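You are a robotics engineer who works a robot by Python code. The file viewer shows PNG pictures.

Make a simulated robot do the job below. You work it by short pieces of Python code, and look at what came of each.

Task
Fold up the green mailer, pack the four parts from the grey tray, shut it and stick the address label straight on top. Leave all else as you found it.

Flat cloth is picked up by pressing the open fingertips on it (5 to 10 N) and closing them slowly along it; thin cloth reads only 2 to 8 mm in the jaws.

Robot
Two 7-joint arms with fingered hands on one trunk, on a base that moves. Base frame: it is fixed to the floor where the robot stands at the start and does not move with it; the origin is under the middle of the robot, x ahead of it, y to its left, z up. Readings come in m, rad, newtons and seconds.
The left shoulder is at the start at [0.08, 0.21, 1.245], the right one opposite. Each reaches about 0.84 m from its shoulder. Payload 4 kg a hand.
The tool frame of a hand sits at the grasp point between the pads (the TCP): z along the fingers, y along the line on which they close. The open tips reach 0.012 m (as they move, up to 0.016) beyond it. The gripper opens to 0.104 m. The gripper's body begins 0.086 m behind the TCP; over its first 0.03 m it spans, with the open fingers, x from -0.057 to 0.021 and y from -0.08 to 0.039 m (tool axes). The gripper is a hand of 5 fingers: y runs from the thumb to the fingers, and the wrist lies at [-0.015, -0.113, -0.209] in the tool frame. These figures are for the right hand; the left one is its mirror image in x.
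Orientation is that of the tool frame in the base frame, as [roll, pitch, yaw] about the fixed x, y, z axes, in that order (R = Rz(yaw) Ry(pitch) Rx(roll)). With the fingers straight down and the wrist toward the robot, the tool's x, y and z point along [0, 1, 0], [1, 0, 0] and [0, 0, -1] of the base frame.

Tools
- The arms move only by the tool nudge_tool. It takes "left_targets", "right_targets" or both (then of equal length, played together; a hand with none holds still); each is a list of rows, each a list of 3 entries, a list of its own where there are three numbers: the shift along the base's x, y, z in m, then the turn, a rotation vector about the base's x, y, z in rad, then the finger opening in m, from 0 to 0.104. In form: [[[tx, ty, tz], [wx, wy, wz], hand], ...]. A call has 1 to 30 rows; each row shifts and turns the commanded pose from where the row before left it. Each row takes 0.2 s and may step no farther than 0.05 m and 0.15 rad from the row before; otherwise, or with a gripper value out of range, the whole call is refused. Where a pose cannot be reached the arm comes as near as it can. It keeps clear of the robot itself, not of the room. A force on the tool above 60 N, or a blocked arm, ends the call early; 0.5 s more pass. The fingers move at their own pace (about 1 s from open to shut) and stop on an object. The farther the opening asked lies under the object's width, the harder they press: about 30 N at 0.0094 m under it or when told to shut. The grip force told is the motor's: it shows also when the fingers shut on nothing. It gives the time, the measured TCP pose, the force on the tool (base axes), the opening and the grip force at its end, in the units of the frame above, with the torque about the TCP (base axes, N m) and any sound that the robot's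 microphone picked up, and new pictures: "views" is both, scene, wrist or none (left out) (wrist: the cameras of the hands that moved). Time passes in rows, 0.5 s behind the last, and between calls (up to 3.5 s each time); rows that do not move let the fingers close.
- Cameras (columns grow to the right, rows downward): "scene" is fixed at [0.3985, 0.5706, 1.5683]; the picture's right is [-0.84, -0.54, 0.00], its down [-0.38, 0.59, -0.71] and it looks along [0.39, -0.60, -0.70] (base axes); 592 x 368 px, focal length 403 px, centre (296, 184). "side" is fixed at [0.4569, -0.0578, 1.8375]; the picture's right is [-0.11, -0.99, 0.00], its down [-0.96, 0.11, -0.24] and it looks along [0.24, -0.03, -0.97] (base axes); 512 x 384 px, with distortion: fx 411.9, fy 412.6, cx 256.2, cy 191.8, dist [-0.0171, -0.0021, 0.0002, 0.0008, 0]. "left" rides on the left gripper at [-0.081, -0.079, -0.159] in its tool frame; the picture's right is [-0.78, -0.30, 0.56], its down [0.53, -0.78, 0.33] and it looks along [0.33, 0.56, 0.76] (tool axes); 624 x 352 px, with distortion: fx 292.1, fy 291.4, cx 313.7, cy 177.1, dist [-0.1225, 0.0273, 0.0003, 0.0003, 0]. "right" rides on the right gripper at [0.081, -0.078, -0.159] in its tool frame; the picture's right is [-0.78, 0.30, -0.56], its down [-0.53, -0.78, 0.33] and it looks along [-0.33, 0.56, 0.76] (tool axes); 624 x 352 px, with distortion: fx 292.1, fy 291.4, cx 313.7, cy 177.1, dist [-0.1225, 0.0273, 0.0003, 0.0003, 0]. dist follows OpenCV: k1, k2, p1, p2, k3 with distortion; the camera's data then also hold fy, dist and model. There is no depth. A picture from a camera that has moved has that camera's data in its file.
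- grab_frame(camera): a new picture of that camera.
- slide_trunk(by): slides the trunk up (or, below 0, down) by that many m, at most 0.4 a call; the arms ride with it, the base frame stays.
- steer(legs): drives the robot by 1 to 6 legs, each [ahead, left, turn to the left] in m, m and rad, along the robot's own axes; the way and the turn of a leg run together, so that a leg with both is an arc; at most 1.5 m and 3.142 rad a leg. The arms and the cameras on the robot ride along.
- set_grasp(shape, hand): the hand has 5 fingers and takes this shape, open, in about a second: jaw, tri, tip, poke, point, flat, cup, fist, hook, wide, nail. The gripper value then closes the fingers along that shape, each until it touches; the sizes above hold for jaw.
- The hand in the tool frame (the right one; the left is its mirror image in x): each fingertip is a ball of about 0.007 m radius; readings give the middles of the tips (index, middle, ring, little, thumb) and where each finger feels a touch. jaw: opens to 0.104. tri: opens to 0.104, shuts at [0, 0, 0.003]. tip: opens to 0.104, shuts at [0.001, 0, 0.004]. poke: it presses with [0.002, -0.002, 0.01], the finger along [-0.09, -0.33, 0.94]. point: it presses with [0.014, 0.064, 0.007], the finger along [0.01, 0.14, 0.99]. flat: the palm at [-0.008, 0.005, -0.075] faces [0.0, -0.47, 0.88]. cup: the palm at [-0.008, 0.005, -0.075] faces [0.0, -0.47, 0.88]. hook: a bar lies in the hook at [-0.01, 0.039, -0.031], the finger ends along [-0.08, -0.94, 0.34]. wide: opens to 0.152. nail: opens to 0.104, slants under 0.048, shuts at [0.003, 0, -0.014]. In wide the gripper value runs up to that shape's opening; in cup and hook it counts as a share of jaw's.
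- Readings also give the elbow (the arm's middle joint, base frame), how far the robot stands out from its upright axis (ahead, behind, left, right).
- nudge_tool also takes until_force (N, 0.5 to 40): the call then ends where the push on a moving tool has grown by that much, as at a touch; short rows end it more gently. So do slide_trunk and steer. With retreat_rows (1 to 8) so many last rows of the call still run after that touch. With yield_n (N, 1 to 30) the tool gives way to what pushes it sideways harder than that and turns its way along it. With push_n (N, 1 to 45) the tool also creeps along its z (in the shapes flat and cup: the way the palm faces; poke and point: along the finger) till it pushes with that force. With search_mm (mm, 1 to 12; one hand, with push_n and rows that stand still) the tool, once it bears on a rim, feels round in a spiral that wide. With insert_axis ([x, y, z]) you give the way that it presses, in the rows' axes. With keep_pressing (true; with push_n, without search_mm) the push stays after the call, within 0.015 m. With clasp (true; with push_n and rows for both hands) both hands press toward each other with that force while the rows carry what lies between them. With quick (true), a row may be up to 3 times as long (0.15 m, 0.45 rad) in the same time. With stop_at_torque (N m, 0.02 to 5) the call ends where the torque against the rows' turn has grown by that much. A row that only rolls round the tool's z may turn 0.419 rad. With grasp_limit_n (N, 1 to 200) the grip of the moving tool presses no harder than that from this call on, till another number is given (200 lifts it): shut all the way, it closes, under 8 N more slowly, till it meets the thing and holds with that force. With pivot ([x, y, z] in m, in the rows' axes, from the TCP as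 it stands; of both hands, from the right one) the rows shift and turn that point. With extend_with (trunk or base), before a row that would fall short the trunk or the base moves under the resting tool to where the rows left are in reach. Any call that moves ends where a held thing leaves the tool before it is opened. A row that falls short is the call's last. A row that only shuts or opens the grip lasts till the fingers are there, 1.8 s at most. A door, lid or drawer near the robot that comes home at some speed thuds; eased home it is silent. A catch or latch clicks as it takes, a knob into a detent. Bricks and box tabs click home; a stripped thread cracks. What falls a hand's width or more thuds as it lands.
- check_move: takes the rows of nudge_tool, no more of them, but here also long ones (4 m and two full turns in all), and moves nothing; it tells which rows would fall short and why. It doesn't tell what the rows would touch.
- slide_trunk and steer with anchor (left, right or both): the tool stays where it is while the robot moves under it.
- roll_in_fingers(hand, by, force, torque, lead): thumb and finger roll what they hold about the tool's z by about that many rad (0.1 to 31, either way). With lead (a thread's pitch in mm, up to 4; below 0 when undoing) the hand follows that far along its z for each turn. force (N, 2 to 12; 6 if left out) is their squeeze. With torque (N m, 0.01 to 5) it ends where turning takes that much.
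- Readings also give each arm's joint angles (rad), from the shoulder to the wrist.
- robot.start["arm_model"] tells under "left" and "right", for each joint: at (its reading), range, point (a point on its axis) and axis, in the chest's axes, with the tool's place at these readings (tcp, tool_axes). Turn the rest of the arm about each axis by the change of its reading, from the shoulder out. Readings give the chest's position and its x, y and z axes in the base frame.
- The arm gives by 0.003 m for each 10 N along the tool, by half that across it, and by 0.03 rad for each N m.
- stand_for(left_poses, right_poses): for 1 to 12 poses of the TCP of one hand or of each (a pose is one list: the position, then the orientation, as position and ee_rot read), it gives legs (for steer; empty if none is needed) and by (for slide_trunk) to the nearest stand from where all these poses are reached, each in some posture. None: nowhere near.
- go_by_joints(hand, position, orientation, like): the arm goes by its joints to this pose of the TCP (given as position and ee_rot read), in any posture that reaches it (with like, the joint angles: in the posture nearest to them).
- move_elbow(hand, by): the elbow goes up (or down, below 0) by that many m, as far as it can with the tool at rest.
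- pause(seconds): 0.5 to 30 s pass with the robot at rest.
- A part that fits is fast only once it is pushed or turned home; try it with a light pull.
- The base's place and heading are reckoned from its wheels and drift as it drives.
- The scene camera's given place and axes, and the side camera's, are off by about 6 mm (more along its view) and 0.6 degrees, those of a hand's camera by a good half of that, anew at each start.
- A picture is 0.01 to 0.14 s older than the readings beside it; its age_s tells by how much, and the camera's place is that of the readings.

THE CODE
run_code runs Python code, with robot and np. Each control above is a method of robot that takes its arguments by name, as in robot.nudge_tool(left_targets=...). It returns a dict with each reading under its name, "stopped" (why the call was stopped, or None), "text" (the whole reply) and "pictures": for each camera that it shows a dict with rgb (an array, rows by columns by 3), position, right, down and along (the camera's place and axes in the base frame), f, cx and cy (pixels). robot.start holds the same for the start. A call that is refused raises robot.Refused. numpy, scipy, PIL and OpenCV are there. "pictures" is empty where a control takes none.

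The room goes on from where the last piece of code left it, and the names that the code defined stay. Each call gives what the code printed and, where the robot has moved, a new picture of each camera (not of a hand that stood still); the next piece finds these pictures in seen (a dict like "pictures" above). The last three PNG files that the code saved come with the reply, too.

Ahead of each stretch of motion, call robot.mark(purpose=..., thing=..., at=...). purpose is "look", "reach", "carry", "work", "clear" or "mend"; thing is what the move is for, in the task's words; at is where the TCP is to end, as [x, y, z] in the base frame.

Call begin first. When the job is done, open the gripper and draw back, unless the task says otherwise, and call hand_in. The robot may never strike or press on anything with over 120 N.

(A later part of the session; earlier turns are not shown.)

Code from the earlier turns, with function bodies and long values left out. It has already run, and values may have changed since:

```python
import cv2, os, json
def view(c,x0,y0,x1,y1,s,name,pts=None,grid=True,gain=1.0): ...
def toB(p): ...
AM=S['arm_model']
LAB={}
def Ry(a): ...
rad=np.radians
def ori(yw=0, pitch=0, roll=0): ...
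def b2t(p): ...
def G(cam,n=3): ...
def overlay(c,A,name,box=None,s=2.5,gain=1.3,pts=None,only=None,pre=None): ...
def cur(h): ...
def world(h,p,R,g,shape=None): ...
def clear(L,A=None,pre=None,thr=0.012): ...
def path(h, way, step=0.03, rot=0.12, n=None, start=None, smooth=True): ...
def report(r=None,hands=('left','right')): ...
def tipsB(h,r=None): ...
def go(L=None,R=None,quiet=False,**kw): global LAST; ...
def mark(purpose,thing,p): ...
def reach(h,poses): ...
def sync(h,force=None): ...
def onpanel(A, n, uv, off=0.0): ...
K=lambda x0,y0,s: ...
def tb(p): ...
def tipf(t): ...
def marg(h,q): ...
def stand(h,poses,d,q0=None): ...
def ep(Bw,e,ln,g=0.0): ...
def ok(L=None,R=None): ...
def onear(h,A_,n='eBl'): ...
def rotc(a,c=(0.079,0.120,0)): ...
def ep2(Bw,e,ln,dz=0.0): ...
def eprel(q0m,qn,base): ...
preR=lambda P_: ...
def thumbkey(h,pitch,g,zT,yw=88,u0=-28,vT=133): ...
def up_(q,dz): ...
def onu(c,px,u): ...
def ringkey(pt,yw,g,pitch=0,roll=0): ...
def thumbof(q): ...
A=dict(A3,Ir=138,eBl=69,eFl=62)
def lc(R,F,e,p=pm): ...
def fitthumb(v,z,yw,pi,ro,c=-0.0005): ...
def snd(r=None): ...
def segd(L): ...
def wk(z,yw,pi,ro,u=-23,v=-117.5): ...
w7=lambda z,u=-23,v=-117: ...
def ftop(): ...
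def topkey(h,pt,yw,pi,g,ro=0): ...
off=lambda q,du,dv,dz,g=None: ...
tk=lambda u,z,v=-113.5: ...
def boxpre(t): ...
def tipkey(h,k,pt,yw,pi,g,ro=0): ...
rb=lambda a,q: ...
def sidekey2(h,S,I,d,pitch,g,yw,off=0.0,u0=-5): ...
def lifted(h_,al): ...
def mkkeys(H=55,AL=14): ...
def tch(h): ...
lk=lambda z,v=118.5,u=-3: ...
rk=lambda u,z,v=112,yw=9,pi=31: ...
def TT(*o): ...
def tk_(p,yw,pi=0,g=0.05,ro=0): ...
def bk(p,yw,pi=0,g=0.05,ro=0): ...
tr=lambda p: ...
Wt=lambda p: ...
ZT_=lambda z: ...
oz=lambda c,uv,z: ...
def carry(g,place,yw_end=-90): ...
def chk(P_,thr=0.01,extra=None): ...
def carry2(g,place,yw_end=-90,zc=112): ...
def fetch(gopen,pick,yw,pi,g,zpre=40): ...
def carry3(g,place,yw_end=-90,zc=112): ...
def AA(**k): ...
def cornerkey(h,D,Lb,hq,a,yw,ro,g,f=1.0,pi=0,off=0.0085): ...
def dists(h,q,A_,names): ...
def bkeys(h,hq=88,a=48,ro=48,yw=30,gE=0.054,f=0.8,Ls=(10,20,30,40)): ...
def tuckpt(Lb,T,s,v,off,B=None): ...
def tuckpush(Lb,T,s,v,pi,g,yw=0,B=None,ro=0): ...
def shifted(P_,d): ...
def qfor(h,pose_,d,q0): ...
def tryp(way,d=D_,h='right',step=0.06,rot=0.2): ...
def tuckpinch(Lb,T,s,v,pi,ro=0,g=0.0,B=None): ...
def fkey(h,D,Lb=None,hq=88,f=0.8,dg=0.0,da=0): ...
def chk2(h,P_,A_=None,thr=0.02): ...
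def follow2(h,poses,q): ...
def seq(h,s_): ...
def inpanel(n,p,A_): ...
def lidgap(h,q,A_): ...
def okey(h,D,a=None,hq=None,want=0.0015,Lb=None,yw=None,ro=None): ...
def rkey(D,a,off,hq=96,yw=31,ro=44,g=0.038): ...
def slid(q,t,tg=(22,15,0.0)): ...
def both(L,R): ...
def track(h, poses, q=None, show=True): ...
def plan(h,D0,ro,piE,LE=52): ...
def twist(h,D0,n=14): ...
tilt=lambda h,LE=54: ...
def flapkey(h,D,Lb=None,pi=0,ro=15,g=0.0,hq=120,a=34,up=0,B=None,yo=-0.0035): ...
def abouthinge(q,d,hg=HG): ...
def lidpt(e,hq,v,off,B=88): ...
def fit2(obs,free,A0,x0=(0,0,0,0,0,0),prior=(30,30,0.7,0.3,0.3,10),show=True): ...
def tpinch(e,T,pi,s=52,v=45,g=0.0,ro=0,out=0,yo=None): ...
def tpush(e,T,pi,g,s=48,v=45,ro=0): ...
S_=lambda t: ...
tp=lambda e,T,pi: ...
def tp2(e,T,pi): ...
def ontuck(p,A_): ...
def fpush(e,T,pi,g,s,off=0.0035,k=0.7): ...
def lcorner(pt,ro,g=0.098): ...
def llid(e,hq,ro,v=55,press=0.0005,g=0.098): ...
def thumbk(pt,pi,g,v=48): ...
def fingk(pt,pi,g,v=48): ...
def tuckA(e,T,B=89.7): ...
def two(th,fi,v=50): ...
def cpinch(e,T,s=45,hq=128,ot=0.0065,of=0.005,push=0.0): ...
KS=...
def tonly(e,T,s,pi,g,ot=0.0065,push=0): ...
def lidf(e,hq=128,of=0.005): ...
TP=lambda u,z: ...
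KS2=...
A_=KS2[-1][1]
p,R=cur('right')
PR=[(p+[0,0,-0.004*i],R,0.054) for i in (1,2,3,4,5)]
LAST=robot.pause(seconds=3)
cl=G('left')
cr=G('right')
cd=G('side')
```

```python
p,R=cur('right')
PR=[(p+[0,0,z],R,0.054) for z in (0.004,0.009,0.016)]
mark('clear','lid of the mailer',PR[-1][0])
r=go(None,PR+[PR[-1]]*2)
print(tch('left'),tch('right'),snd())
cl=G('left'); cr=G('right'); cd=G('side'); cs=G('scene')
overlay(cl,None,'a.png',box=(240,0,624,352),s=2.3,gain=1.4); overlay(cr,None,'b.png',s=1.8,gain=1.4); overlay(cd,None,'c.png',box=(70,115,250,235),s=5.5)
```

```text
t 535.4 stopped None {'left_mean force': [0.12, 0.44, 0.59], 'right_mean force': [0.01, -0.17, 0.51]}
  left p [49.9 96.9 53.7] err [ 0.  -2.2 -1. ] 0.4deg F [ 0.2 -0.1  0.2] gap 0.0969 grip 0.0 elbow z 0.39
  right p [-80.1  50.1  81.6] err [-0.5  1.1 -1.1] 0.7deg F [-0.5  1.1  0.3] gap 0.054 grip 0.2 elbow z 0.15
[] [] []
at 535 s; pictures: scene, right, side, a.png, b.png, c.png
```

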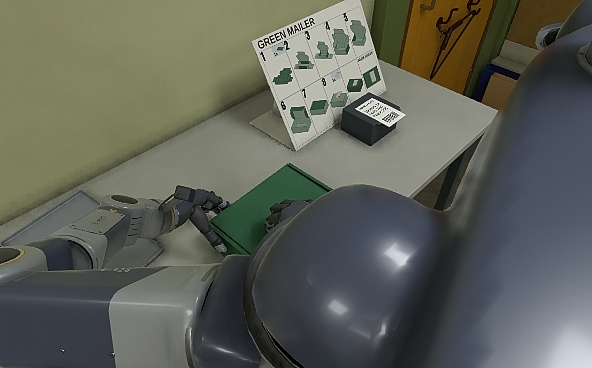

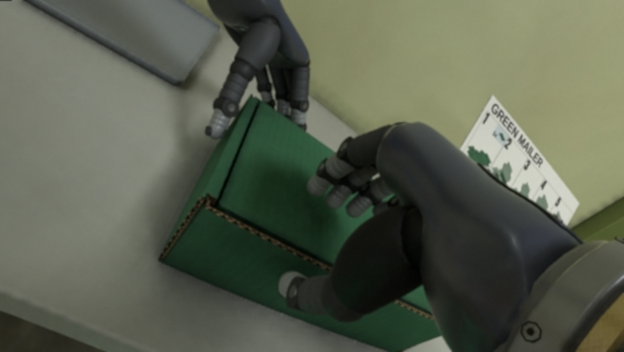

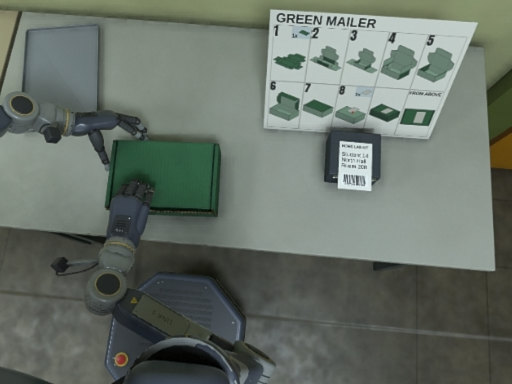

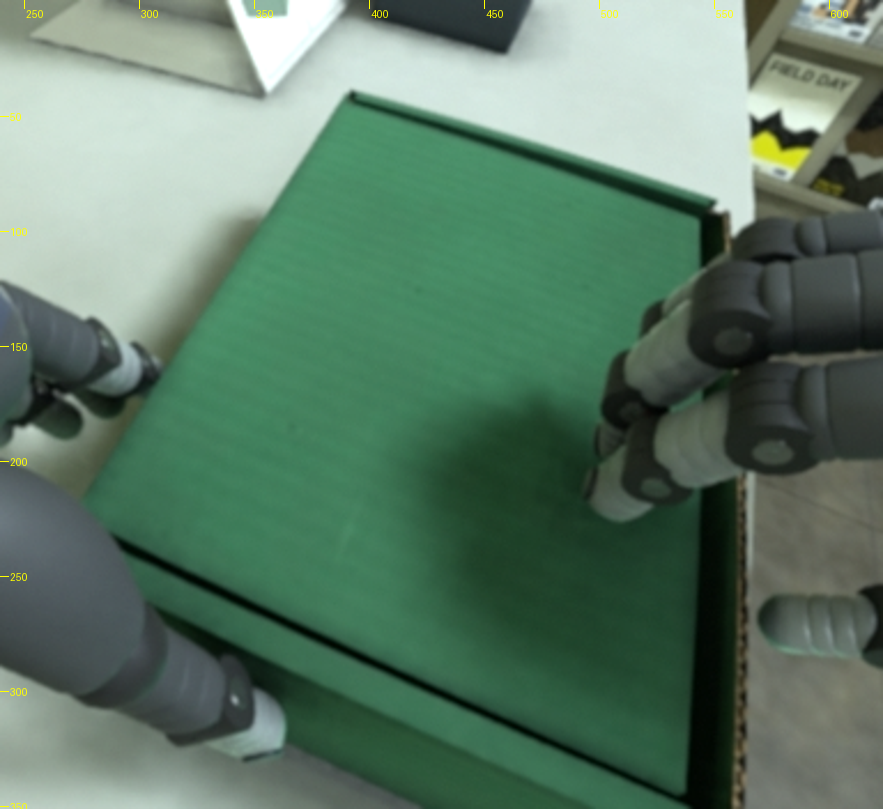

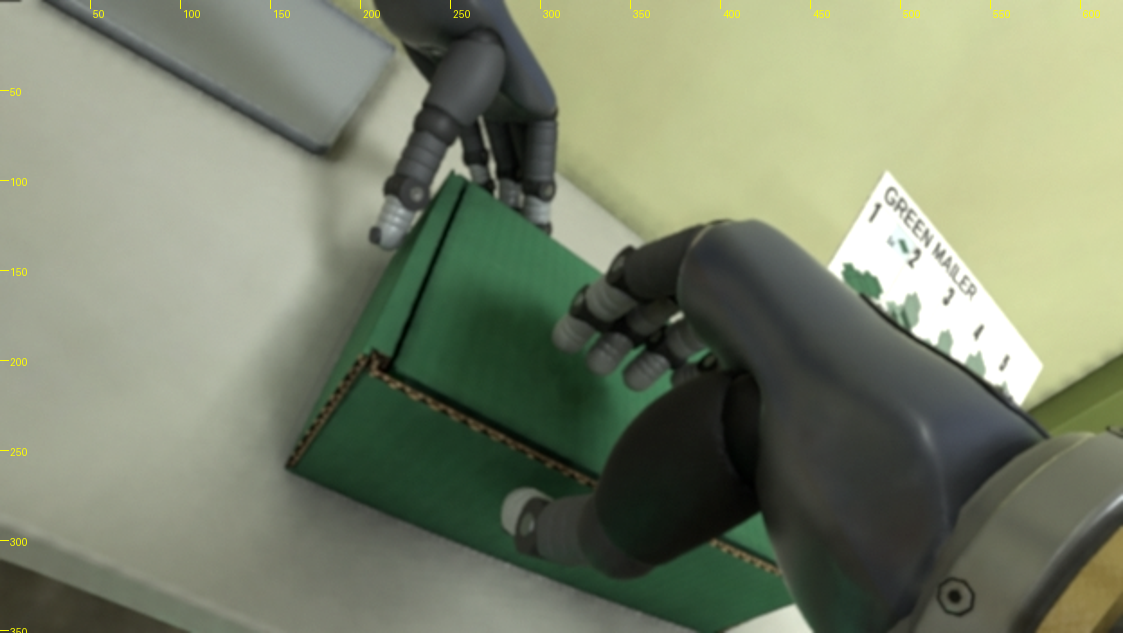

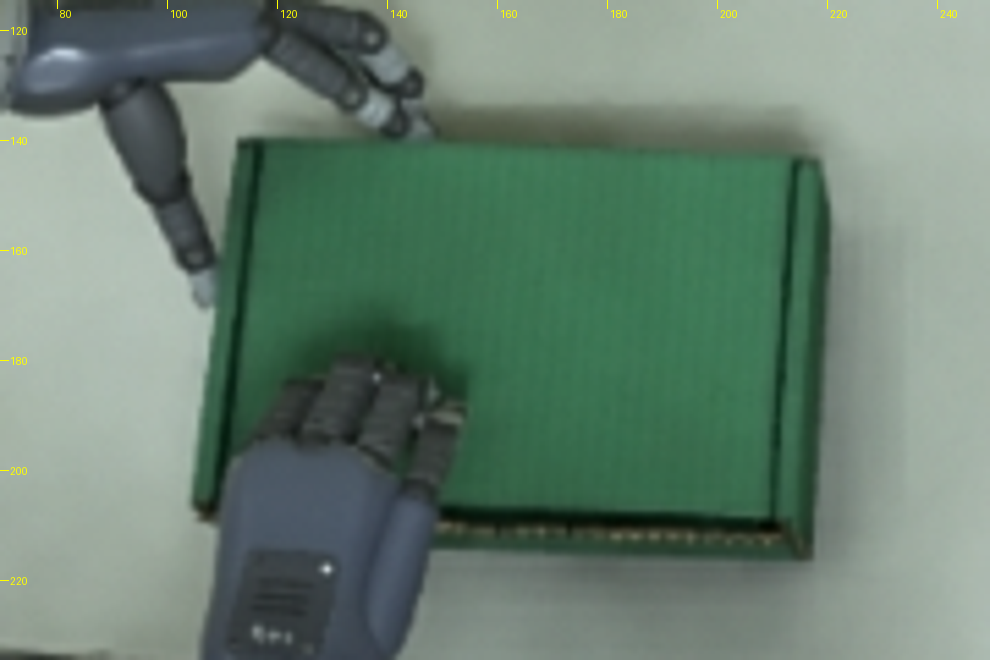

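```python
cd=G('side',6); cs=G('scene',6)
view(cd,310,115,400,205,10,'a.png',gain=1.0); view(cs,330,85,420,155,11,'b.png',gain=1.1); view(cd,325,75,450,145,8,'c.png',gain=1.0)
print(LAB)
```

```text
{'fl': array([ 0.7739, -0.288 ,  0.9291]), 'fr': array([ 0.7586, -0.3638,  0.9281]), 'nl': array([ 0.6614, -0.2661,  0.9261]), 'nr': array([ 0.6463, -0.3418,  0.9284]), 'pl': array([ 0.7  , -0.253,  0.927]), 'pr': array([ 0.6756, -0.3683,  0.9258])}
at 535 s; pictures: a.png, b.png, c.png
```

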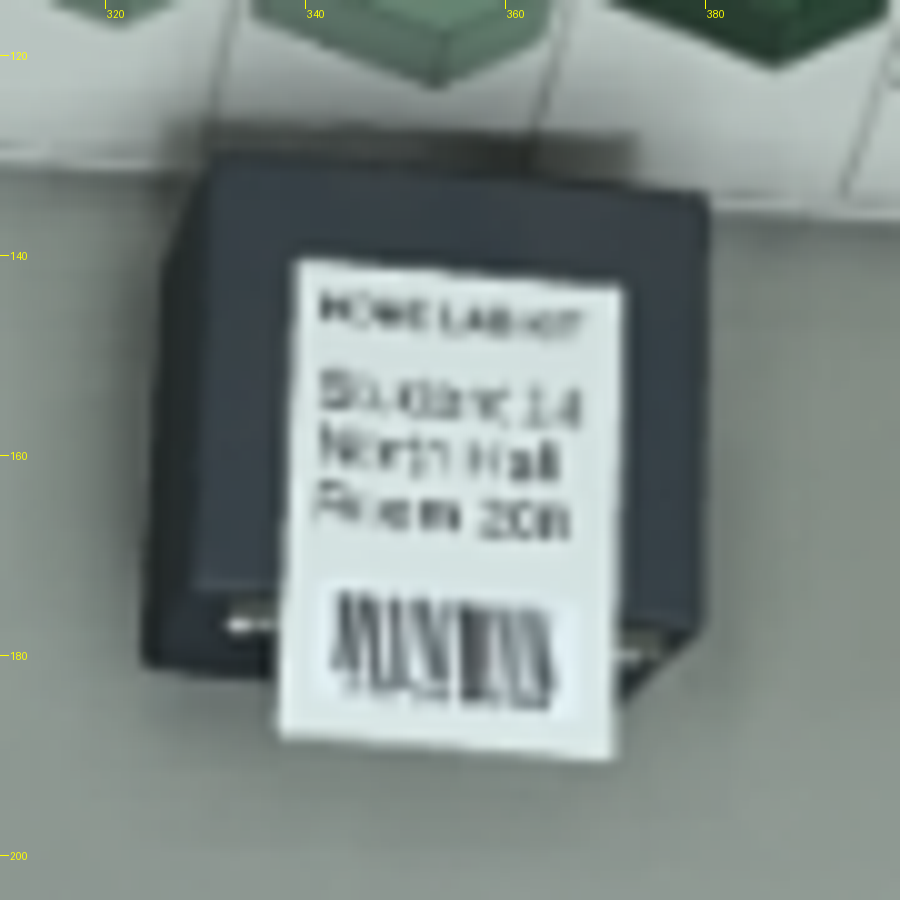

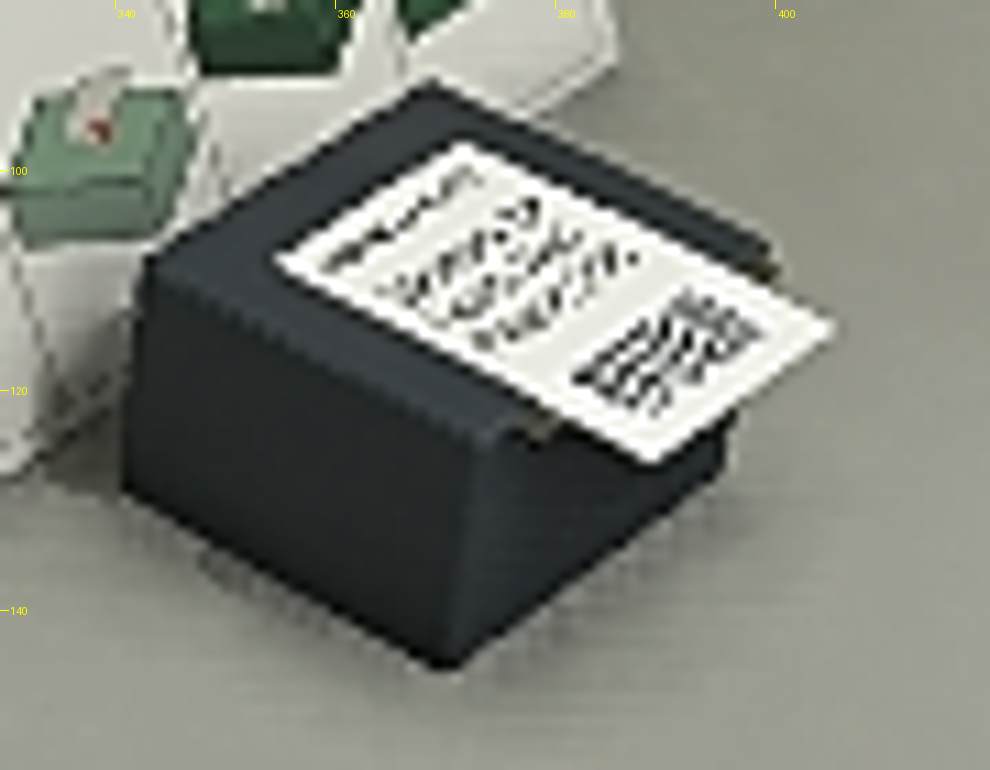

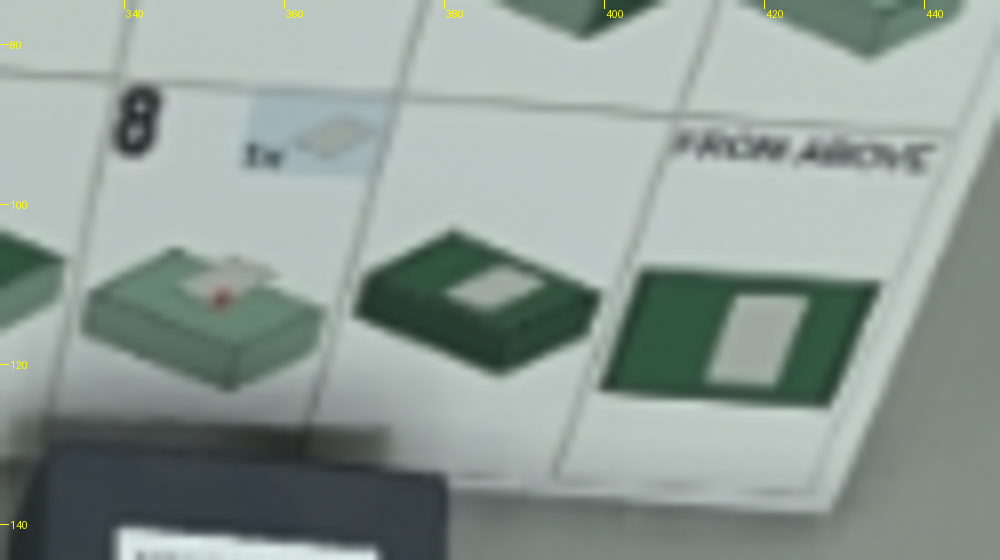

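```python
kd=K(310,115,10); ks=K(330,85,11)
for n,a_,b_ in [('FL',(297,258),(272,260)),('FR',(624,288),(462,140)),('NR',(615,761),(838,327)),('NL',(279,736),(655,466)),('pr top NL',(195,588),(482,440)),('pr bot NL',(141,665),(445,672)),('pr top FL',(212,153),(143,262)),('pr top FR',(710,195),(432,78)),('pr top NR',(702,630),(775,247)),('bar L',(226,623),(532,434)),('bar R',(668,655),(783,270))]:
    print(n,TT((cd,kd(*a_)),(cs,ks(*b_))))
k8=K(325,75,8)
Hm=cv2.getPerspectiveTransform(np.float32([(641,269),(882,281),(829,407),(599,389)]),np.float32([(79,123),(79,-123),(-79,-123),(-79,123)]))
print(cv2.perspectiveTransform(np.float32([[(736,294),(808,298),(774,385),(704,381)]]),Hm))
```

```text
FL (array([ 122.1, -384. ,   73. ]), [0.1, 0.1])
FR (array([ 122. , -461. ,   72.5]), [0.1, 0.1])
NR (array([   7.2, -461.9,   71.8]), [0.0, 0.0])
NL (array([   6.2, -385.4,   70.9]), [0.0, 0.0])
pr top NL (array([  40.4, -364.2,   71.2]), [0.3, 0.3])
pr bot NL (array([  40.2, -362.9,    0.9]), [0.1, 0.1])
pr top FL (array([ 147.2, -363.5,   70.5]), [0.2, 0.1])
pr top FR (array([ 147.7, -481.4,   70.5]), [0.0, 0.0])
pr top NR (array([  40. , -481.9,   69.8]), [0.3, 0.2])
bar L (array([  31.6, -371.3,   73.9]), [0.3, 0.2])
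bar R (array([  32.8, -474.1,   70.4]), [0.4, 0.4])
[[[ 54.116   15.0436]
  [ 54.0127 -58.3845]
  [-56.5139 -59.3023]
  [-58.0589  13.9403]]]
at 535 s; pictures: none, as the robot has not moved
```

```python
A.update(B=89.7,L=92.5,T=88,F=84.5,Dl=89,Dr=89)
sync('right',[0,0,0]); sync('left',[0,0,0])
PI_=70
pre_=tk_((-22,-423,76),0.3,PI_,0.036); pick=tk_((17,-423,70),0.3,PI_,0.03)
pR,RR=cur('right'); pL,RL_=cur('left')
wR=[(pR+[-0.006,-0.012,0.03],RR,0.052),bk((-98,-70,135),-1,38,0.046),tk_((-85,-230,130),0,55,0.04),tk_((-60,-375,100),0,67,0.037),pre_]
PR=path('right',wR,step=0.04,rot=0.13)
hov=bk((42,105,140),-80,0,0.05)
wL=[(pL+[0.008,0.006,0.012],RL_,0.098),(pL+[0.008,0.010,0.06],RL_,0.09),hov]
PL=path('left',wL,step=0.025,rot=0.11)
chk2('right',PR+[pick],thr=0.025); chk2('left',PL,thr=0.012)
back=[tk_((5,-423,95),0,PI_,0),tk_((-40,-400,150),0,PI_,0),bk((-55,-150,160),0,PI_,0),bk((-44,-17,135),0,66,0),bk((-44,-17,100),0,62,0)]
B_=path('right',back,step=0.06,start=pick)
print(reach('right',PR+[pick]+B_), clear(world('right',*back[-1]),A,thr=0.02))
o=track('right',PR+[pick]+B_)
for i in list(range(0,len(o),4))+[-1]: print('   ',i,o[i][0],o[i][1],'%.2f/%d'%o[i][2],o[i][3])
```

```text
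[-86.  28. 107.] 0.052 {}
   [-91.  -5. 121.] 0.05 {}
   [-95. -42. 128.] 0.048 {}
   [-97. -80. 133.] 0.046 {}
   [ -98. -118.  134.] 0.044 {}
   [ -98. -156.  132.] 0.043 {}
   [ -98. -195.  131.] 0.042 {}
   [ -97. -233.  129.] 0.04 {}
   [ -94. -271.  124.] 0.04 {}
   [ -89. -308.  117.] 0.039 {}
   [ -83. -345.  109.] 0.038 {}
   [ -75. -381.  101.] 0.037 {}
   [ -60. -413.   89.] 0.037 {}
   [ -39. -442.   76.] 0.036 {'printer': 'middle 22'}
   [  -0. -443.   70.] 0.03 {'table': 'wrist 22', 'printer': 'thumb -10'}
right 15 ['right hand would fall short: row 12, 13, 14 (row 12: joint 2, 7 at its end (1 is at the shoulder); short by 0.02 m and 0.017 rad; another posture of the arm reaches the last pose; with extend_with the robot looks for a place from which the rows are in reach)']
   [ 56. 102.  75.] 0.097 {'B': 'index 6', 'L': 'index 5', 'Sl': 'thumb 10', 'Pl': 'thumb 9'}
   [ 58. 105.  96.] 0.093 {}
   [ 57. 106. 111.] 0.088 {}
   [ 55. 107. 118.] 0.084 {}
   [ 53. 106. 121.] 0.079 {}
   [ 52. 106. 124.] 0.074 {}
   [ 50. 106. 127.] 0.069 {}
   [ 48. 106. 131.] 0.064 {}
   [ 46. 105. 134.] 0.06 {}
   [ 44. 105. 137.] 0.055 {}
   [ 42. 105. 140.] 0.05 {}
left 11 ['every row is in reach']
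['right hand would fall short: row 12, 13, 14, 15, 16, 17, 18, 19 (row 12: joint 2, 7 at its end (1 is at the shoulder); short by 0.02 m and 0.017 rad; another posture of the arm reaches the last pose; with extend_with the robot looks for a place from which the '] {'F': 'thumb 4', 'L': 'thumb 13', 'T': 'thumb 12'}
    0 [-1.2  -0.22  0.09  2.06 -0.94 -1.3   1.11] 0.0 0.51/4 [-408. -240.  149.]
    4 [-0.96 -0.86  0.1   2.21 -1.44 -0.85  1.7 ] 0.0 0.30/2 [-518. -354.  256.]
    8 [-0.75 -1.05  0.47  1.89 -2.34 -0.71  2.89] 0.0 0.10/2 [-580. -335.  304.]
    12 [-1.48 -1.15  0.39  1.3  -1.76 -1.46  3.  ] 0.024 0.00/2 [-412. -441.  332.]
    16 [-1.47 -1.15  0.54  1.32 -1.79 -1.34  3.  ] 0.034 0.00/2 [-418. -440.  331.]
    20 [-0.95 -0.94  0.5   1.79 -2.26 -0.95  2.8 ] 0.0 0.20/7 [-533. -359.  275.]
    24 [-0.59 -0.49 -0.14  1.75 -2.25 -0.89  2.21] 0.0 0.61/5 [-505. -250.  182.]
    -1 [-0.54 -0.41 -0.24  1.66 -2.16 -0.9   2.12] 0.0 0.71/5 [-491. -235.  171.]
at 535 s; pictures: scene, side
```

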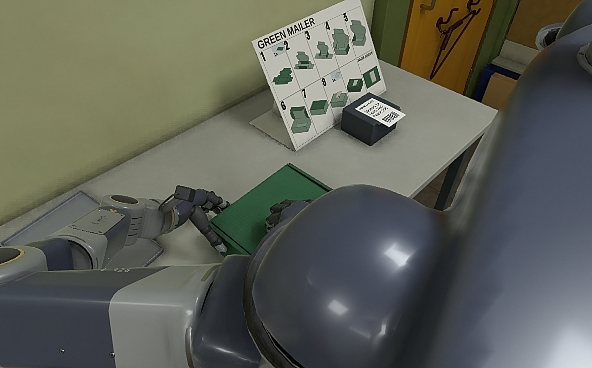

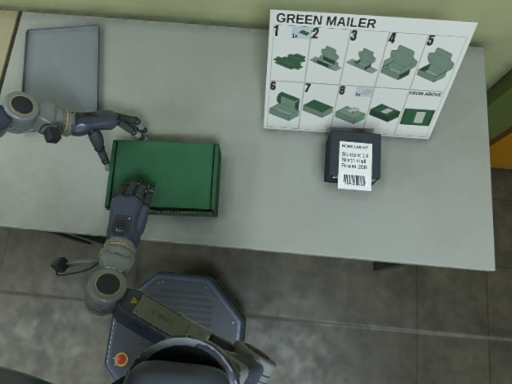

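```python
cs=G('side'); cc=G('scene')
overlay(cs,None,'s.png',s=2.2,gain=1.1)
overlay(cc,None,'c.png',s=2.0,gain=1.1)
print(LAST['text'][:2500])
print(AM['right']['range'])
```

```text
clock: 535.4
left_position: [0.819, 0.2256, 0.9079]
left_ee_rot: [3.139, 0.622, 0.617]
left_contact_force: [0.2, -0.1, 0.2]
left_mean force: [0.12, 0.44, 0.59]
left_torque: [-0.01, 0.04, -0.02]
left_finger_gap: 0.0969
left_finger_force: 0.0
left_shape: jaw
left_fingertips: [[-0.0057, 0.0528, 0.0057], [0.011, 0.0564, 0.0037], [0.0277, 0.0553, -0.0006], [0.0431, 0.0548, -0.0185], [-0.0007, -0.057, 0.0025]]
left_joint angles: [0.59, 1.379, -2.162, 1.164, -0.335, 0.621, 2.327]
left_elbow: [0.7115, 0.5872, 1.2456]
right_position: [0.6826, 0.2035, 0.9358]
right_ee_rot: [2.708, -0.006, 1.383]
right_contact_force: [-0.3, 1.2, 0.3]
right_mean force: [0.01, -0.17, 0.51]
right_torque: [0.0, 0.0, -0.02]
right_finger_gap: 0.054
right_finger_force: 0.2
right_shape: jaw
right_fingertips: [[0.0064, 0.0341, 0.0036], [-0.0112, 0.0333, 0.0043], [-0.0287, 0.0345, 0.0003], [-0.0425, 0.0374, -0.0116], [0.0001, -0.0349, 0.0032]]
right_joint angles: [-1.21, -0.169, 0.079, 1.941, -0.963, -1.281, 1.171]
right_elbow: [0.3167, -0.0084, 0.9988]
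right joints allow a turn about the tool's z of: [3.316, -2.443]
trunk travel left (down, up): [-0.667, 0.173]
robot x, y, heading: [0.3193, 0.2722, -0.206]
stands out: [0.585, 0.27, 0.464, 0.341]
chest position: [0.3221, 0.2709, 1.2916]
chest axes: [[0.979, -0.2038, -0.0022], [0.2038, 0.979, -0.0005], [0.0022, 0.0001, 1.0]]
[[-1.8675, 1.8675], [-1.15192, 2.16421], [-2.56563, 2.56563], [0.03491, 2.56563], [-2.86234, 2.86234], [-2.00713, 2.00713], [-3.00197, 3.00197]]
at 535 s; pictures: s.png, c.png
```

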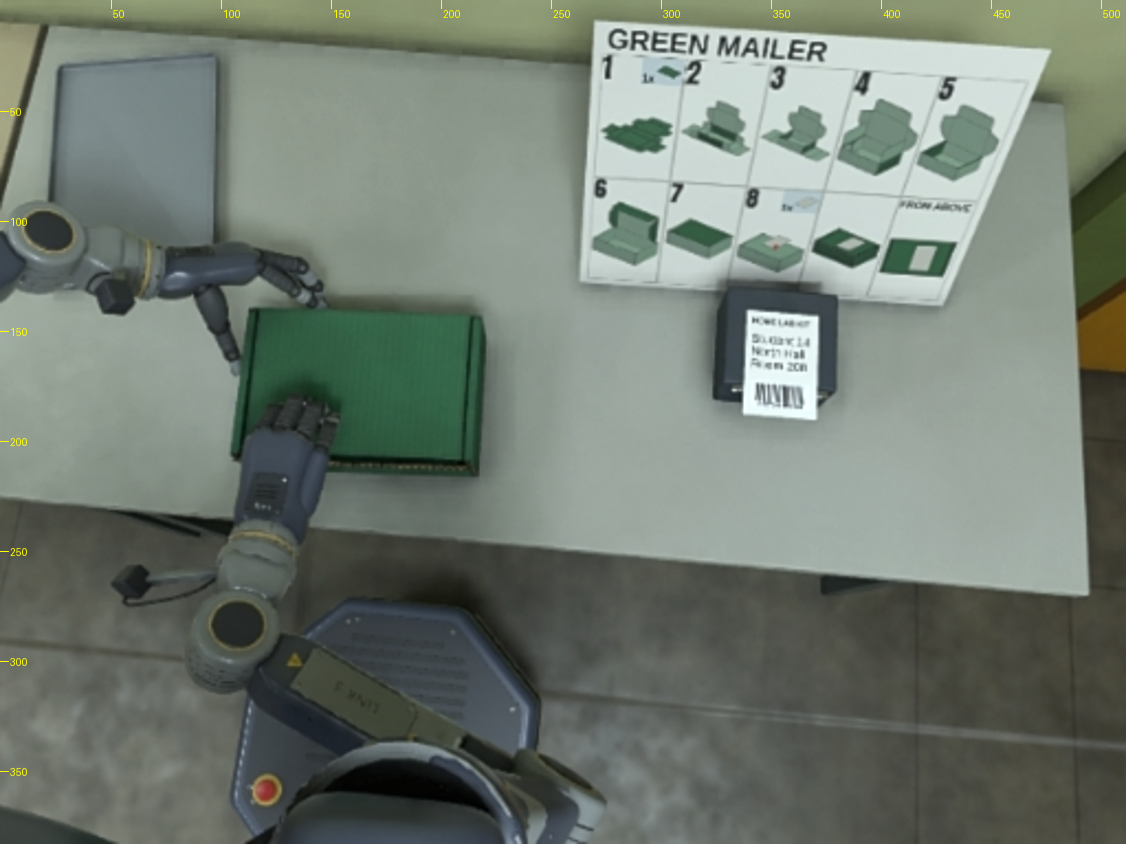

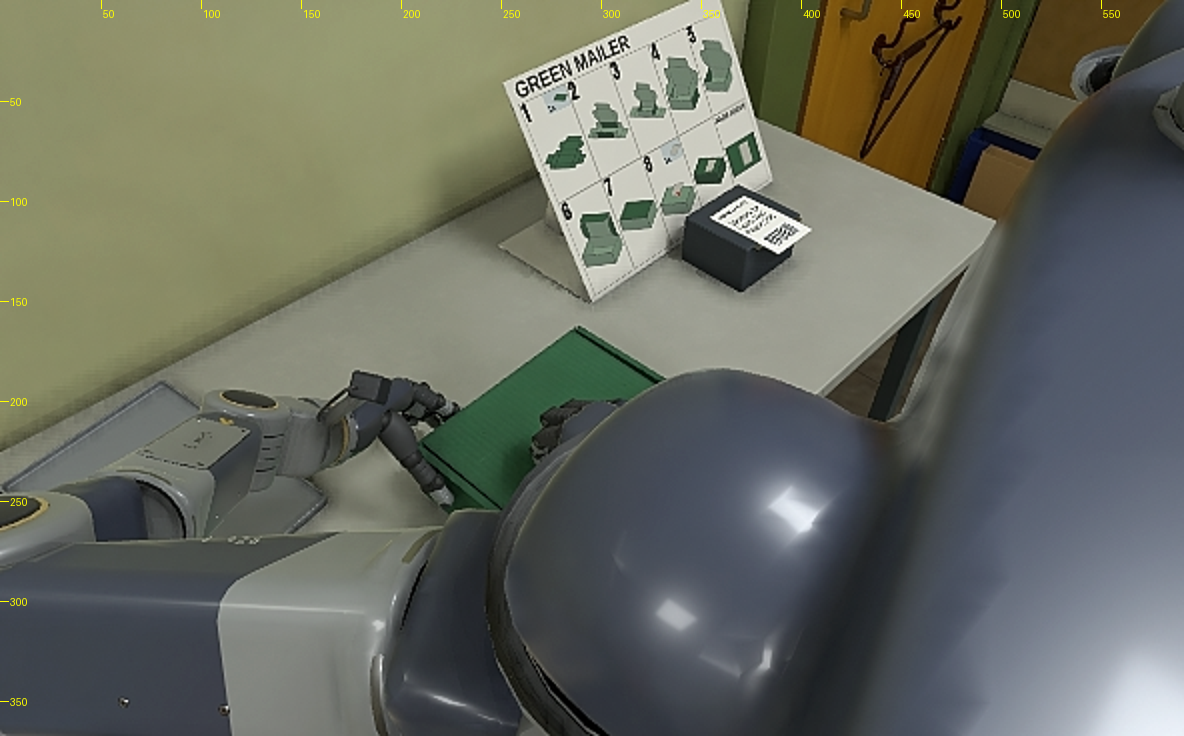

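```python
def wayfor(yw,pi):
    pre=np.array([17,-423,70])-39*np.array([np.cos(rad(yw)),np.sin(rad(yw)),0])+[0,0,6]
    return [bk((-95,30,105),yw*0.2,35,0.05),tk_((-70,-200,115),yw*0.7,pi-5,0.04),tk_(pre,yw,pi,0.036),tk_((17,-423,70),yw,pi,0.03),
            tk_((-10,-400,140),yw,pi,0),tk_((-30,-200,150),yw,pi,0),bk((-43,-17,135),yw,pi,0),bk((-43,-17,97),yw,pi,0),bk((-85,-17,100),yw,pi,0.03)]
for d in [(0,0,0),(0,0,-0.1),(0,-0.1,0),(0,-0.2,0),(-0.1,-0.2,0),(-0.1,0,-0.1),(-0.1,-0.15,-0.1)]:
    for yw,pi in [(0,70),(0,60),(-12,65),(-25,60)]:
        o,q=stand('right',wayfor(yw,pi),d)
        print(d,yw,pi,[(float(a),b) for a,b in o])
```

```text
(0, 0, 0) 0 70 [(0.58, 4), (0.25, 2), (-0.049, 0), (-0.059, 0), (-0.028, 0), (0.31, 7), (0.76, 2), (0.77, 5), (0.73, 2)]
(0, 0, 0) 0 60 [(0.58, 4), (0.24, 7), (-0.037, 0), (-0.035, 0), (-0.03, 0), (0.33, 2), (0.74, 2), (0.76, 2), (0.69, 2)]
(0, 0, 0) -12 65 [(0.6, 4), (0.34, 7), (0.04, 2), (0.02, 7), (0.09, 7), (0.48, 2), (0.82, 5), (0.79, 5), (0.71, 6)]
(0, 0, 0) -25 60 [(0.63, 4), (0.38, 2), (0.34, 2), (0.34, 2), (0.43, 7), (0.57, 2), (0.78, 6), (0.73, 6), (0.69, 6)]
(0, 0, -0.1) 0 70 [(0.33, 4), (0.17, 2), (-0.046, 0), (-0.039, 0), (-0.038, 0), (0.29, 2), (0.55, 4), (0.68, 4), (0.63, 4)]
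(0, 0, -0.1) 0 60 [(0.33, 4), (0.17, 2), (-0.048, 0), (-0.038, 0), (-0.038, 0), (0.29, 4), (0.43, 4), (0.54, 4), (0.49, 4)]
(0, 0, -0.1) -12 65 [(0.36, 4), (0.26, 2), (0.02, 2), (0.06, 7), (0.06, 2), (0.32, 4), (0.59, 4), (0.7, 4), (0.66, 4)]
(0, 0, -0.1) -25 60 [(0.38, 4), (0.26, 4), (0.44, 7), (0.51, 7), (0.54, 4), (0.29, 4), (0.69, 4), (0.77, 2), (0.7, 6)]
(0, -0.1, 0) 0 70 [(0.6, 6), (0.45, 2), (0.08, 2), (0.06, 7), (0.1, 2), (0.54, 2), (0.81, 6), (0.76, 6), (0.7, 5)]
(0, -0.1, 0) 0 60 [(0.6, 6), (0.4, 2), (0.07, 2), (0.09, 2), (0.1, 2), (0.51, 2), (0.95, 4), (0.91, 5), (0.84, 5)]
(0, -0.1, 0) -12 65 [(0.55, 6), (0.5, 2), (0.28, 7), (0.29, 7), (0.34, 2), (0.63, 2), (0.53, 6), (0.5, 6), (0.38, 6)]
(0, -0.1, 0) -25 60 [(0.5, 6), (0.61, 2), (0.55, 2), (0.58, 2), (0.62, 2), (0.73, 4), (0.36, 6), (0.35, 6), (0.22, 6)]
(0, -0.2, 0) 0 70 [(0.52, 1), (0.71, 2), (0.3, 7), (0.31, 7), (0.35, 7), (0.77, 2), (0.63, 6), (0.58, 6), (0.48, 6)]
(0, -0.2, 0) 0 60 [(0.52, 1), (0.69, 2), (0.31, 7), (0.35, 7), (0.38, 2), (0.7, 4), (0.67, 6), (0.67, 1), (0.55, 6)]
(0, -0.2, 0) -12 65 [(0.5, 6), (0.77, 2), (0.51, 7), (0.54, 2), (0.55, 2), (0.85, 6), (0.47, 6), (0.44, 6), (0.34, 6)]
(0, -0.2, 0) -25 60 [(0.46, 6), (0.75, 2), (0.67, 2), (0.76, 2), (0.65, 2), (0.78, 2), (0.42, 3), (0.39, 4), (0.4, 6)]
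(-0.1, -0.2, 0) 0 70 [(0.76, 6), (0.86, 5), (0.26, 7), (0.15, 1), (0.4, 7), (0.75, 5), (0.73, 4), (0.55, 4), (0.66, 4)]
(-0.1, -0.2, 0) 0 60 [(0.76, 6), (0.84, 4), (0.38, 7), (0.29, 1), (0.56, 2), (0.87, 4), (0.89, 4), (0.75, 4), (0.81, 1)]
(-0.1, -0.2, 0) -12 65 [(0.73, 1), (0.97, 4), (0.56, 1), (0.43, 1), (0.75, 7), (0.99, 5), (0.59, 4), (0.4, 4), (0.53, 4)]
(-0.1, -0.2, 0) -25 60 [(0.69, 6), (0.97, 6), (0.91, 7), (0.79, 5), (0.9, 4), (0.75, 6), (0.33, 4), (0.09, 4), (0.28, 4)]
(-0.1, 0, -0.1) 0 70 [(0.5, 4), (0.48, 2), (-0.033, 0), (-0.033, 0), (-0.019, 0), (0.58, 2), (0.73, 4), (0.85, 4), (0.75, 4)]
(-0.1, 0, -0.1) 0 60 [(0.5, 4), (0.45, 4), (0.57, 1), (0.41, 1), (0.54, 1), (0.5, 4), (0.62, 4), (0.72, 4), (0.62, 4)]
(-0.1, 0, -0.1) -12 65 [(0.52, 4), (0.48, 4), (0.16, 2), (0.14, 7), (0.3, 2), (0.54, 4), (0.77, 4), (0.87, 4), (0.78, 4)]
(-0.1, 0, -0.1) -25 60 [(0.54, 4), (0.43, 4), (0.83, 1), (0.31, 1), (0.58, 1), (0.53, 4), (0.78, 6), (0.77, 6), (0.65, 6)]
(-0.1, -0.15, -0.1) 0 70 [(0.69, 6), (0.59, 4), (0.25, 2), (0.24, 7), (0.39, 7), (0.64, 4), (1.02, 6), (0.99, 6), (0.91, 6)]
(-0.1, -0.15, -0.1) 0 60 [(0.69, 6), (0.47, 4), (0.82, 4), (0.93, 4), (0.64, 4), (-0.064, 0), (0.6, 2), (0.63, 5), (0.73, 3)]
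(-0.1, -0.15, -0.1) -12 65 [(0.68, 6), (0.57, 4), (0.65, 7), (0.58, 7), (0.64, 4), (0.65, 4), (0.79, 1), (0.78, 6), (0.69, 6)]
(-0.1, -0.15, -0.1) -25 60 [(0.64, 6), (0.6, 4), (0.76, 4), (0.88, 4), (0.6, 4), (0.68, 1), (0.37, 1), (0.37, 1), (0.46, 2)]
at 535 s; pictures: none, as the robot has not moved
```

```python
YW,PI=-22,63
hd=np.array([np.cos(rad(YW)),np.sin(rad(YW)),0])
pick=np.array([18,-421,70.])
pre=pick-np.array([40,0,0])+[0,0,4]
wR=[bk((-92,42,104),-2,30,0.05),bk((-108,-40,122),-9,43,0.044),tk_((-75,-230,115),-17,56,0.04),tk_((-45,-385,85),YW,PI,0.036),tk_(pre,YW,PI,0.036)]
PR=path('right',wR,step=0.04,rot=0.12)
chk2('right',PR)
# later poses
Rp=Ry(rad(18))@ori(YW,90)
rest=[tk_(pick,YW,PI,0.03),tk_(pick+[-25,0,30],YW,PI,0.0),tk_((-30,-380,160),YW,PI+4,0),tk_((-35,-200,165),YW,PI+6,0),(np.array([-.043,-.017,.14]),Rp,0),(np.array([-.043,-.017,.106]),Rp,0),(np.array([-.095,-.017,.106]),Rp,0.03)]
P2=path('right',wR+rest,step=0.06,rot=0.2)
print(len(P2),reach('right',P2))
for q in rest: print(np.round(q[0]*1000),{k:v for k,v in clear(world('right',*q),A,thr=0.025).items() if k!='base' and not k.startswith('e')})
print(len(PL)); chk2('left',PL)
```

```text
[-92.  31. 101.] 0.05 {}
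   [-100.   -0.  113.] 0.047 {}
   [-105.  -37.  119.] 0.044 {}
   [-104.  -74.  121.] 0.043 {}
   [-101. -112.  119.] 0.043 {}
   [ -98. -150.  118.] 0.042 {}
   [ -94. -187.  117.] 0.041 {}
   [ -90. -225.  115.] 0.04 {}
   [ -85. -262.  111.] 0.04 {}
   [ -79. -299.  105.] 0.039 {}
   [ -73. -336.   98.] 0.038 {}
   [ -66. -373.   90.] 0.037 {}
   [ -56. -408.   82.] 0.036 {}
   [ -39. -440.   74.] 0.036 {'printer': 'index 17'}
right 14 ['every row is in reach']
21 ['every row is in reach']
[   1. -441.   70.] {'printer': 'thumb -10'}
[ -24. -440.  100.] {'printer': 'thumb 13'}
[ -46. -399.  160.] {}
[ -48. -219.  165.] {}
[-43. -17. 140.] {}
[-43. -17. 106.] {'F': 'thumb -2', 'L': 'thumb 9', 'T': 'thumb 9'}
[-95. -17. 106.] {'F': 'thumb 9', 'L': 'thumb 21', 'T': 'thumb 22'}
11
   [ 56. 102.  75.] 0.097 {'B': 'index 6', 'L': 'index 5', 'Sl': 'thumb 10', 'Pl': 'thumb 9', 'Il': 'thumb 15'}
   [ 58. 105.  96.] 0.093 {'B': 'middle 19', 'L': 'middle 19'}
   [ 57. 106. 111.] 0.088 {}
   [ 55. 107. 118.] 0.084 {}
   [ 53. 106. 121.] 0.079 {}
   [ 52. 106. 124.] 0.074 {}
   [ 50. 106. 127.] 0.069 {}
   [ 48. 106. 131.] 0.064 {}
   [ 46. 105. 134.] 0.06 {}
   [ 44. 105. 137.] 0.055 {}
   [ 42. 105. 140.] 0.05 {}
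left 11 ['every row is in reach']
at 535 s; pictures: scene, side
```

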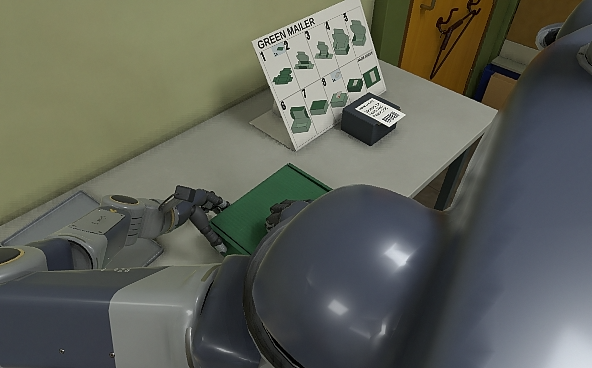

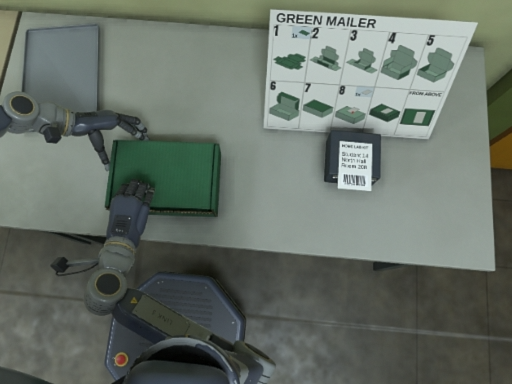

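```python
mark('reach','address label',tb(pick))
go(PL,PR,views='none')
cr=G('right'); cs=G('side'); cc=G('scene')
LB=np.array([Wt(p) for p in [(122,-384,70),(122,-461,70),(7,-462,70),(6,-385.4,70)]])
view(cr,0,0,624,352,2,'r.png',pts=LB,gain=1.1)
view(cs,280,100,440,260,5,'s.png',pts=LB)
view(cc,320,70,460,180,6,'c.png',pts=LB)
print(LAST['right_joint angles'])
```

```text
t 539.2 stopped None {}
  left p [ 42.9 104.2 142.2] err [ 0.9 -0.8  2.2] 0.2deg F [ 0.9  0.5 -0.5] gap 0.0509 grip 0.2 elbow z 0.52
  right p [ -40. -439.   74.] err [-0.9  1.   0.5] 0.2deg F [ 0.6 -0.8  0.6] gap 0.037 grip 0.0 elbow z 0.30
[-1.34, -1.035, 0.579, 1.401, -1.592, -1.216, 2.751]
at 539 s; pictures: scene, right, left, side, r.png, s.png, c.png
```

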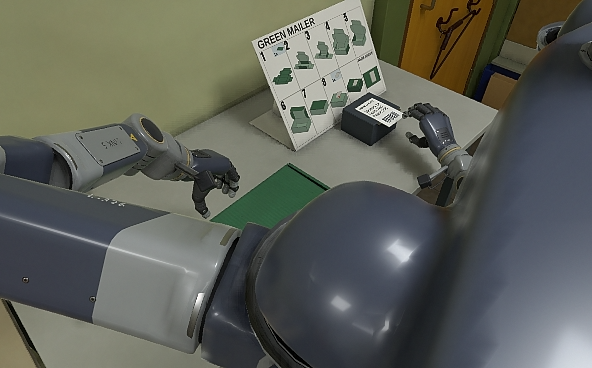

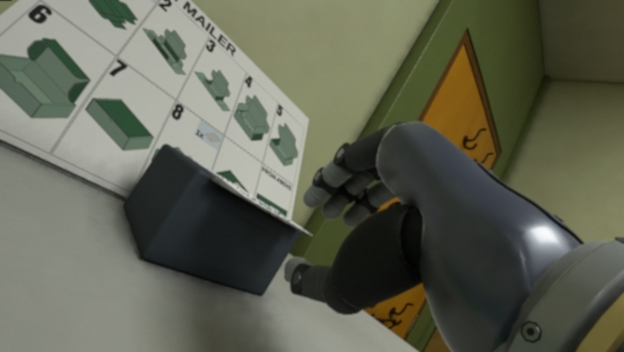

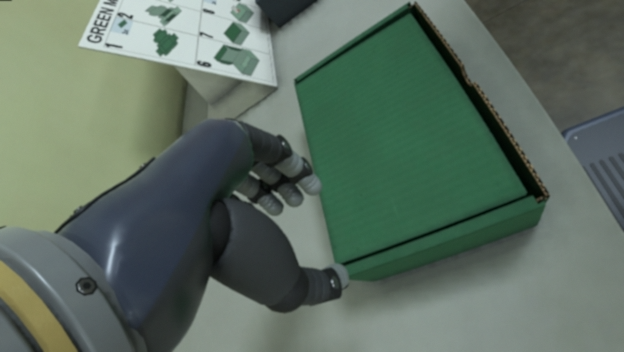

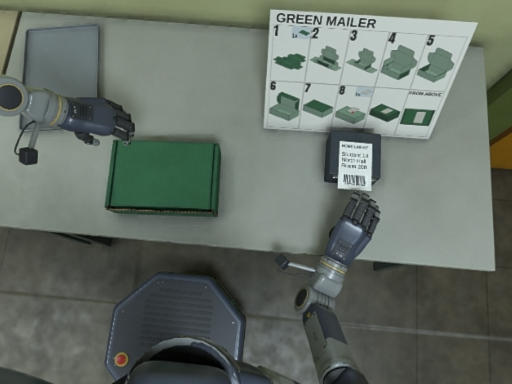

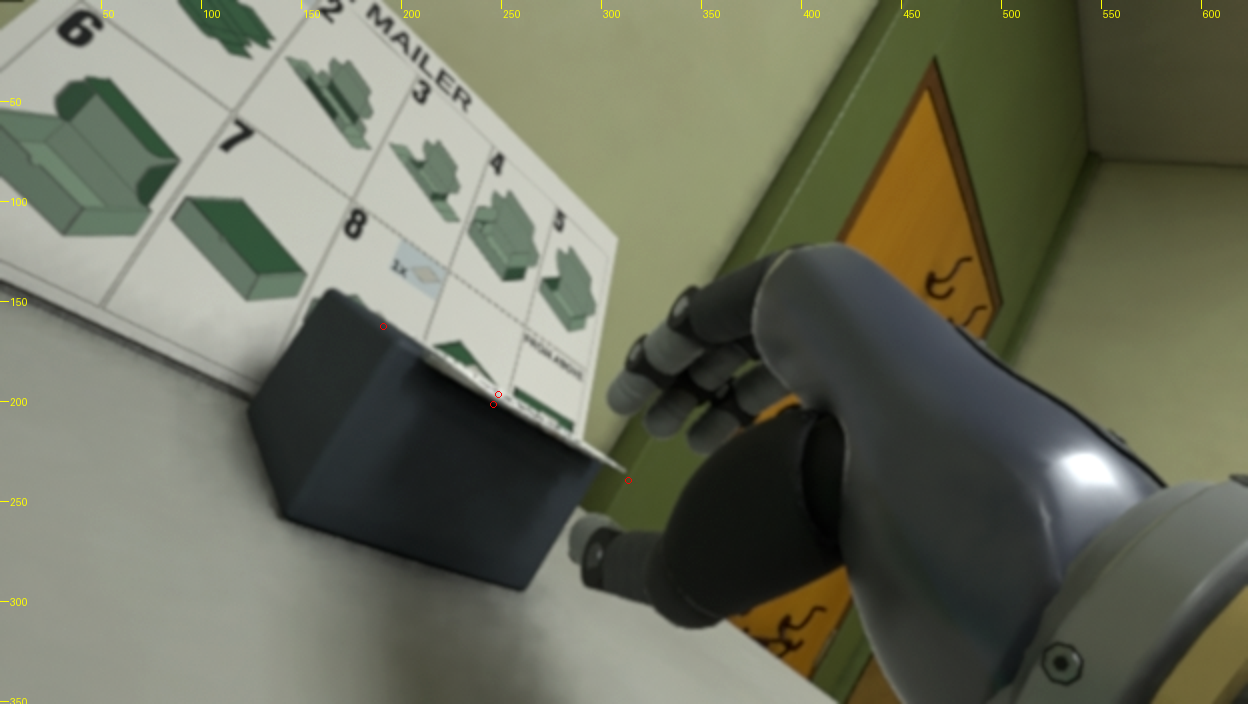

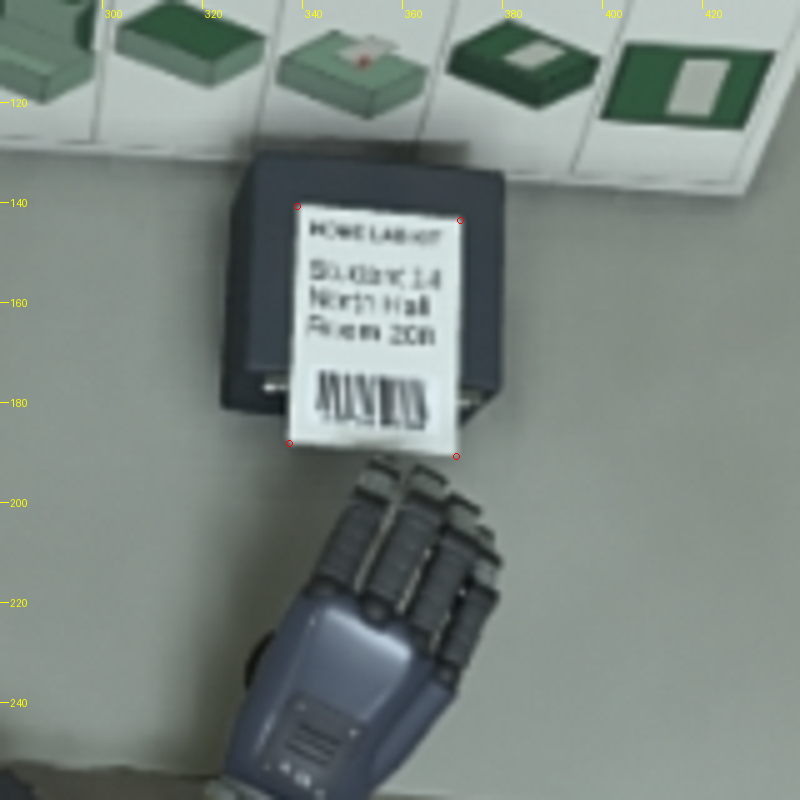

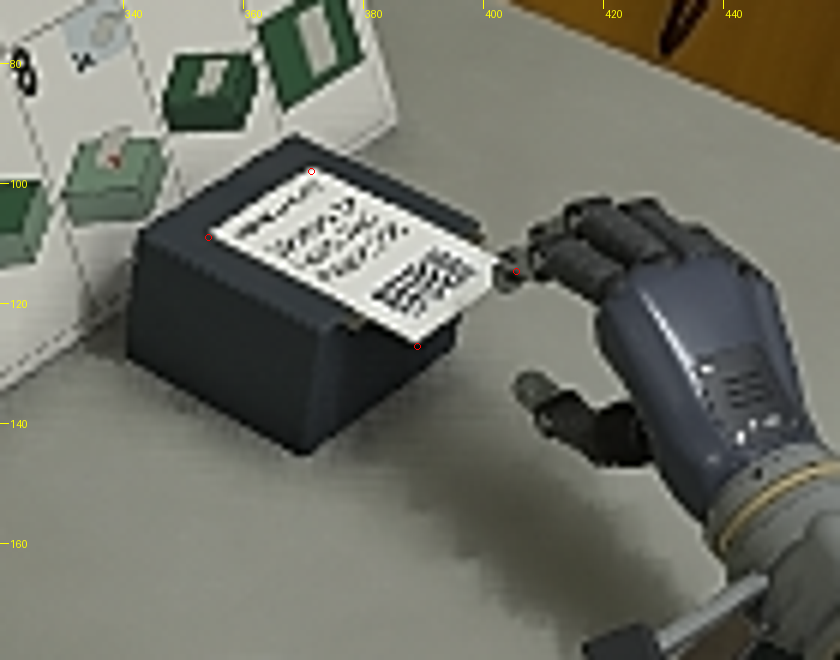

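```python
TW=b2t(tipsB('right'))
print(np.round(toB(TW)*1000,1)); print('cam',np.round(toB(cr['position'])*1000,1))
view(cr,190,150,360,310,7,'r.png',pts=TW,gain=1.4)
view(cs,325,165,400,225,12,'s.png',pts=TW,gain=1.2)
view(cc,360,90,450,160,11,'c.png',pts=TW,gain=1.2)
```

```text
[[  -7.4 -420.2   94.7]
 [ -13.1 -435.6   95.1]
 [ -22.4 -449.6   98. ]
 [ -37.2 -460.3  104.7]
 [ -31.3 -416.2   50.2]]
cam [-157.2 -278.4   79. ]
at 539 s; pictures: r.png, s.png, c.png
```

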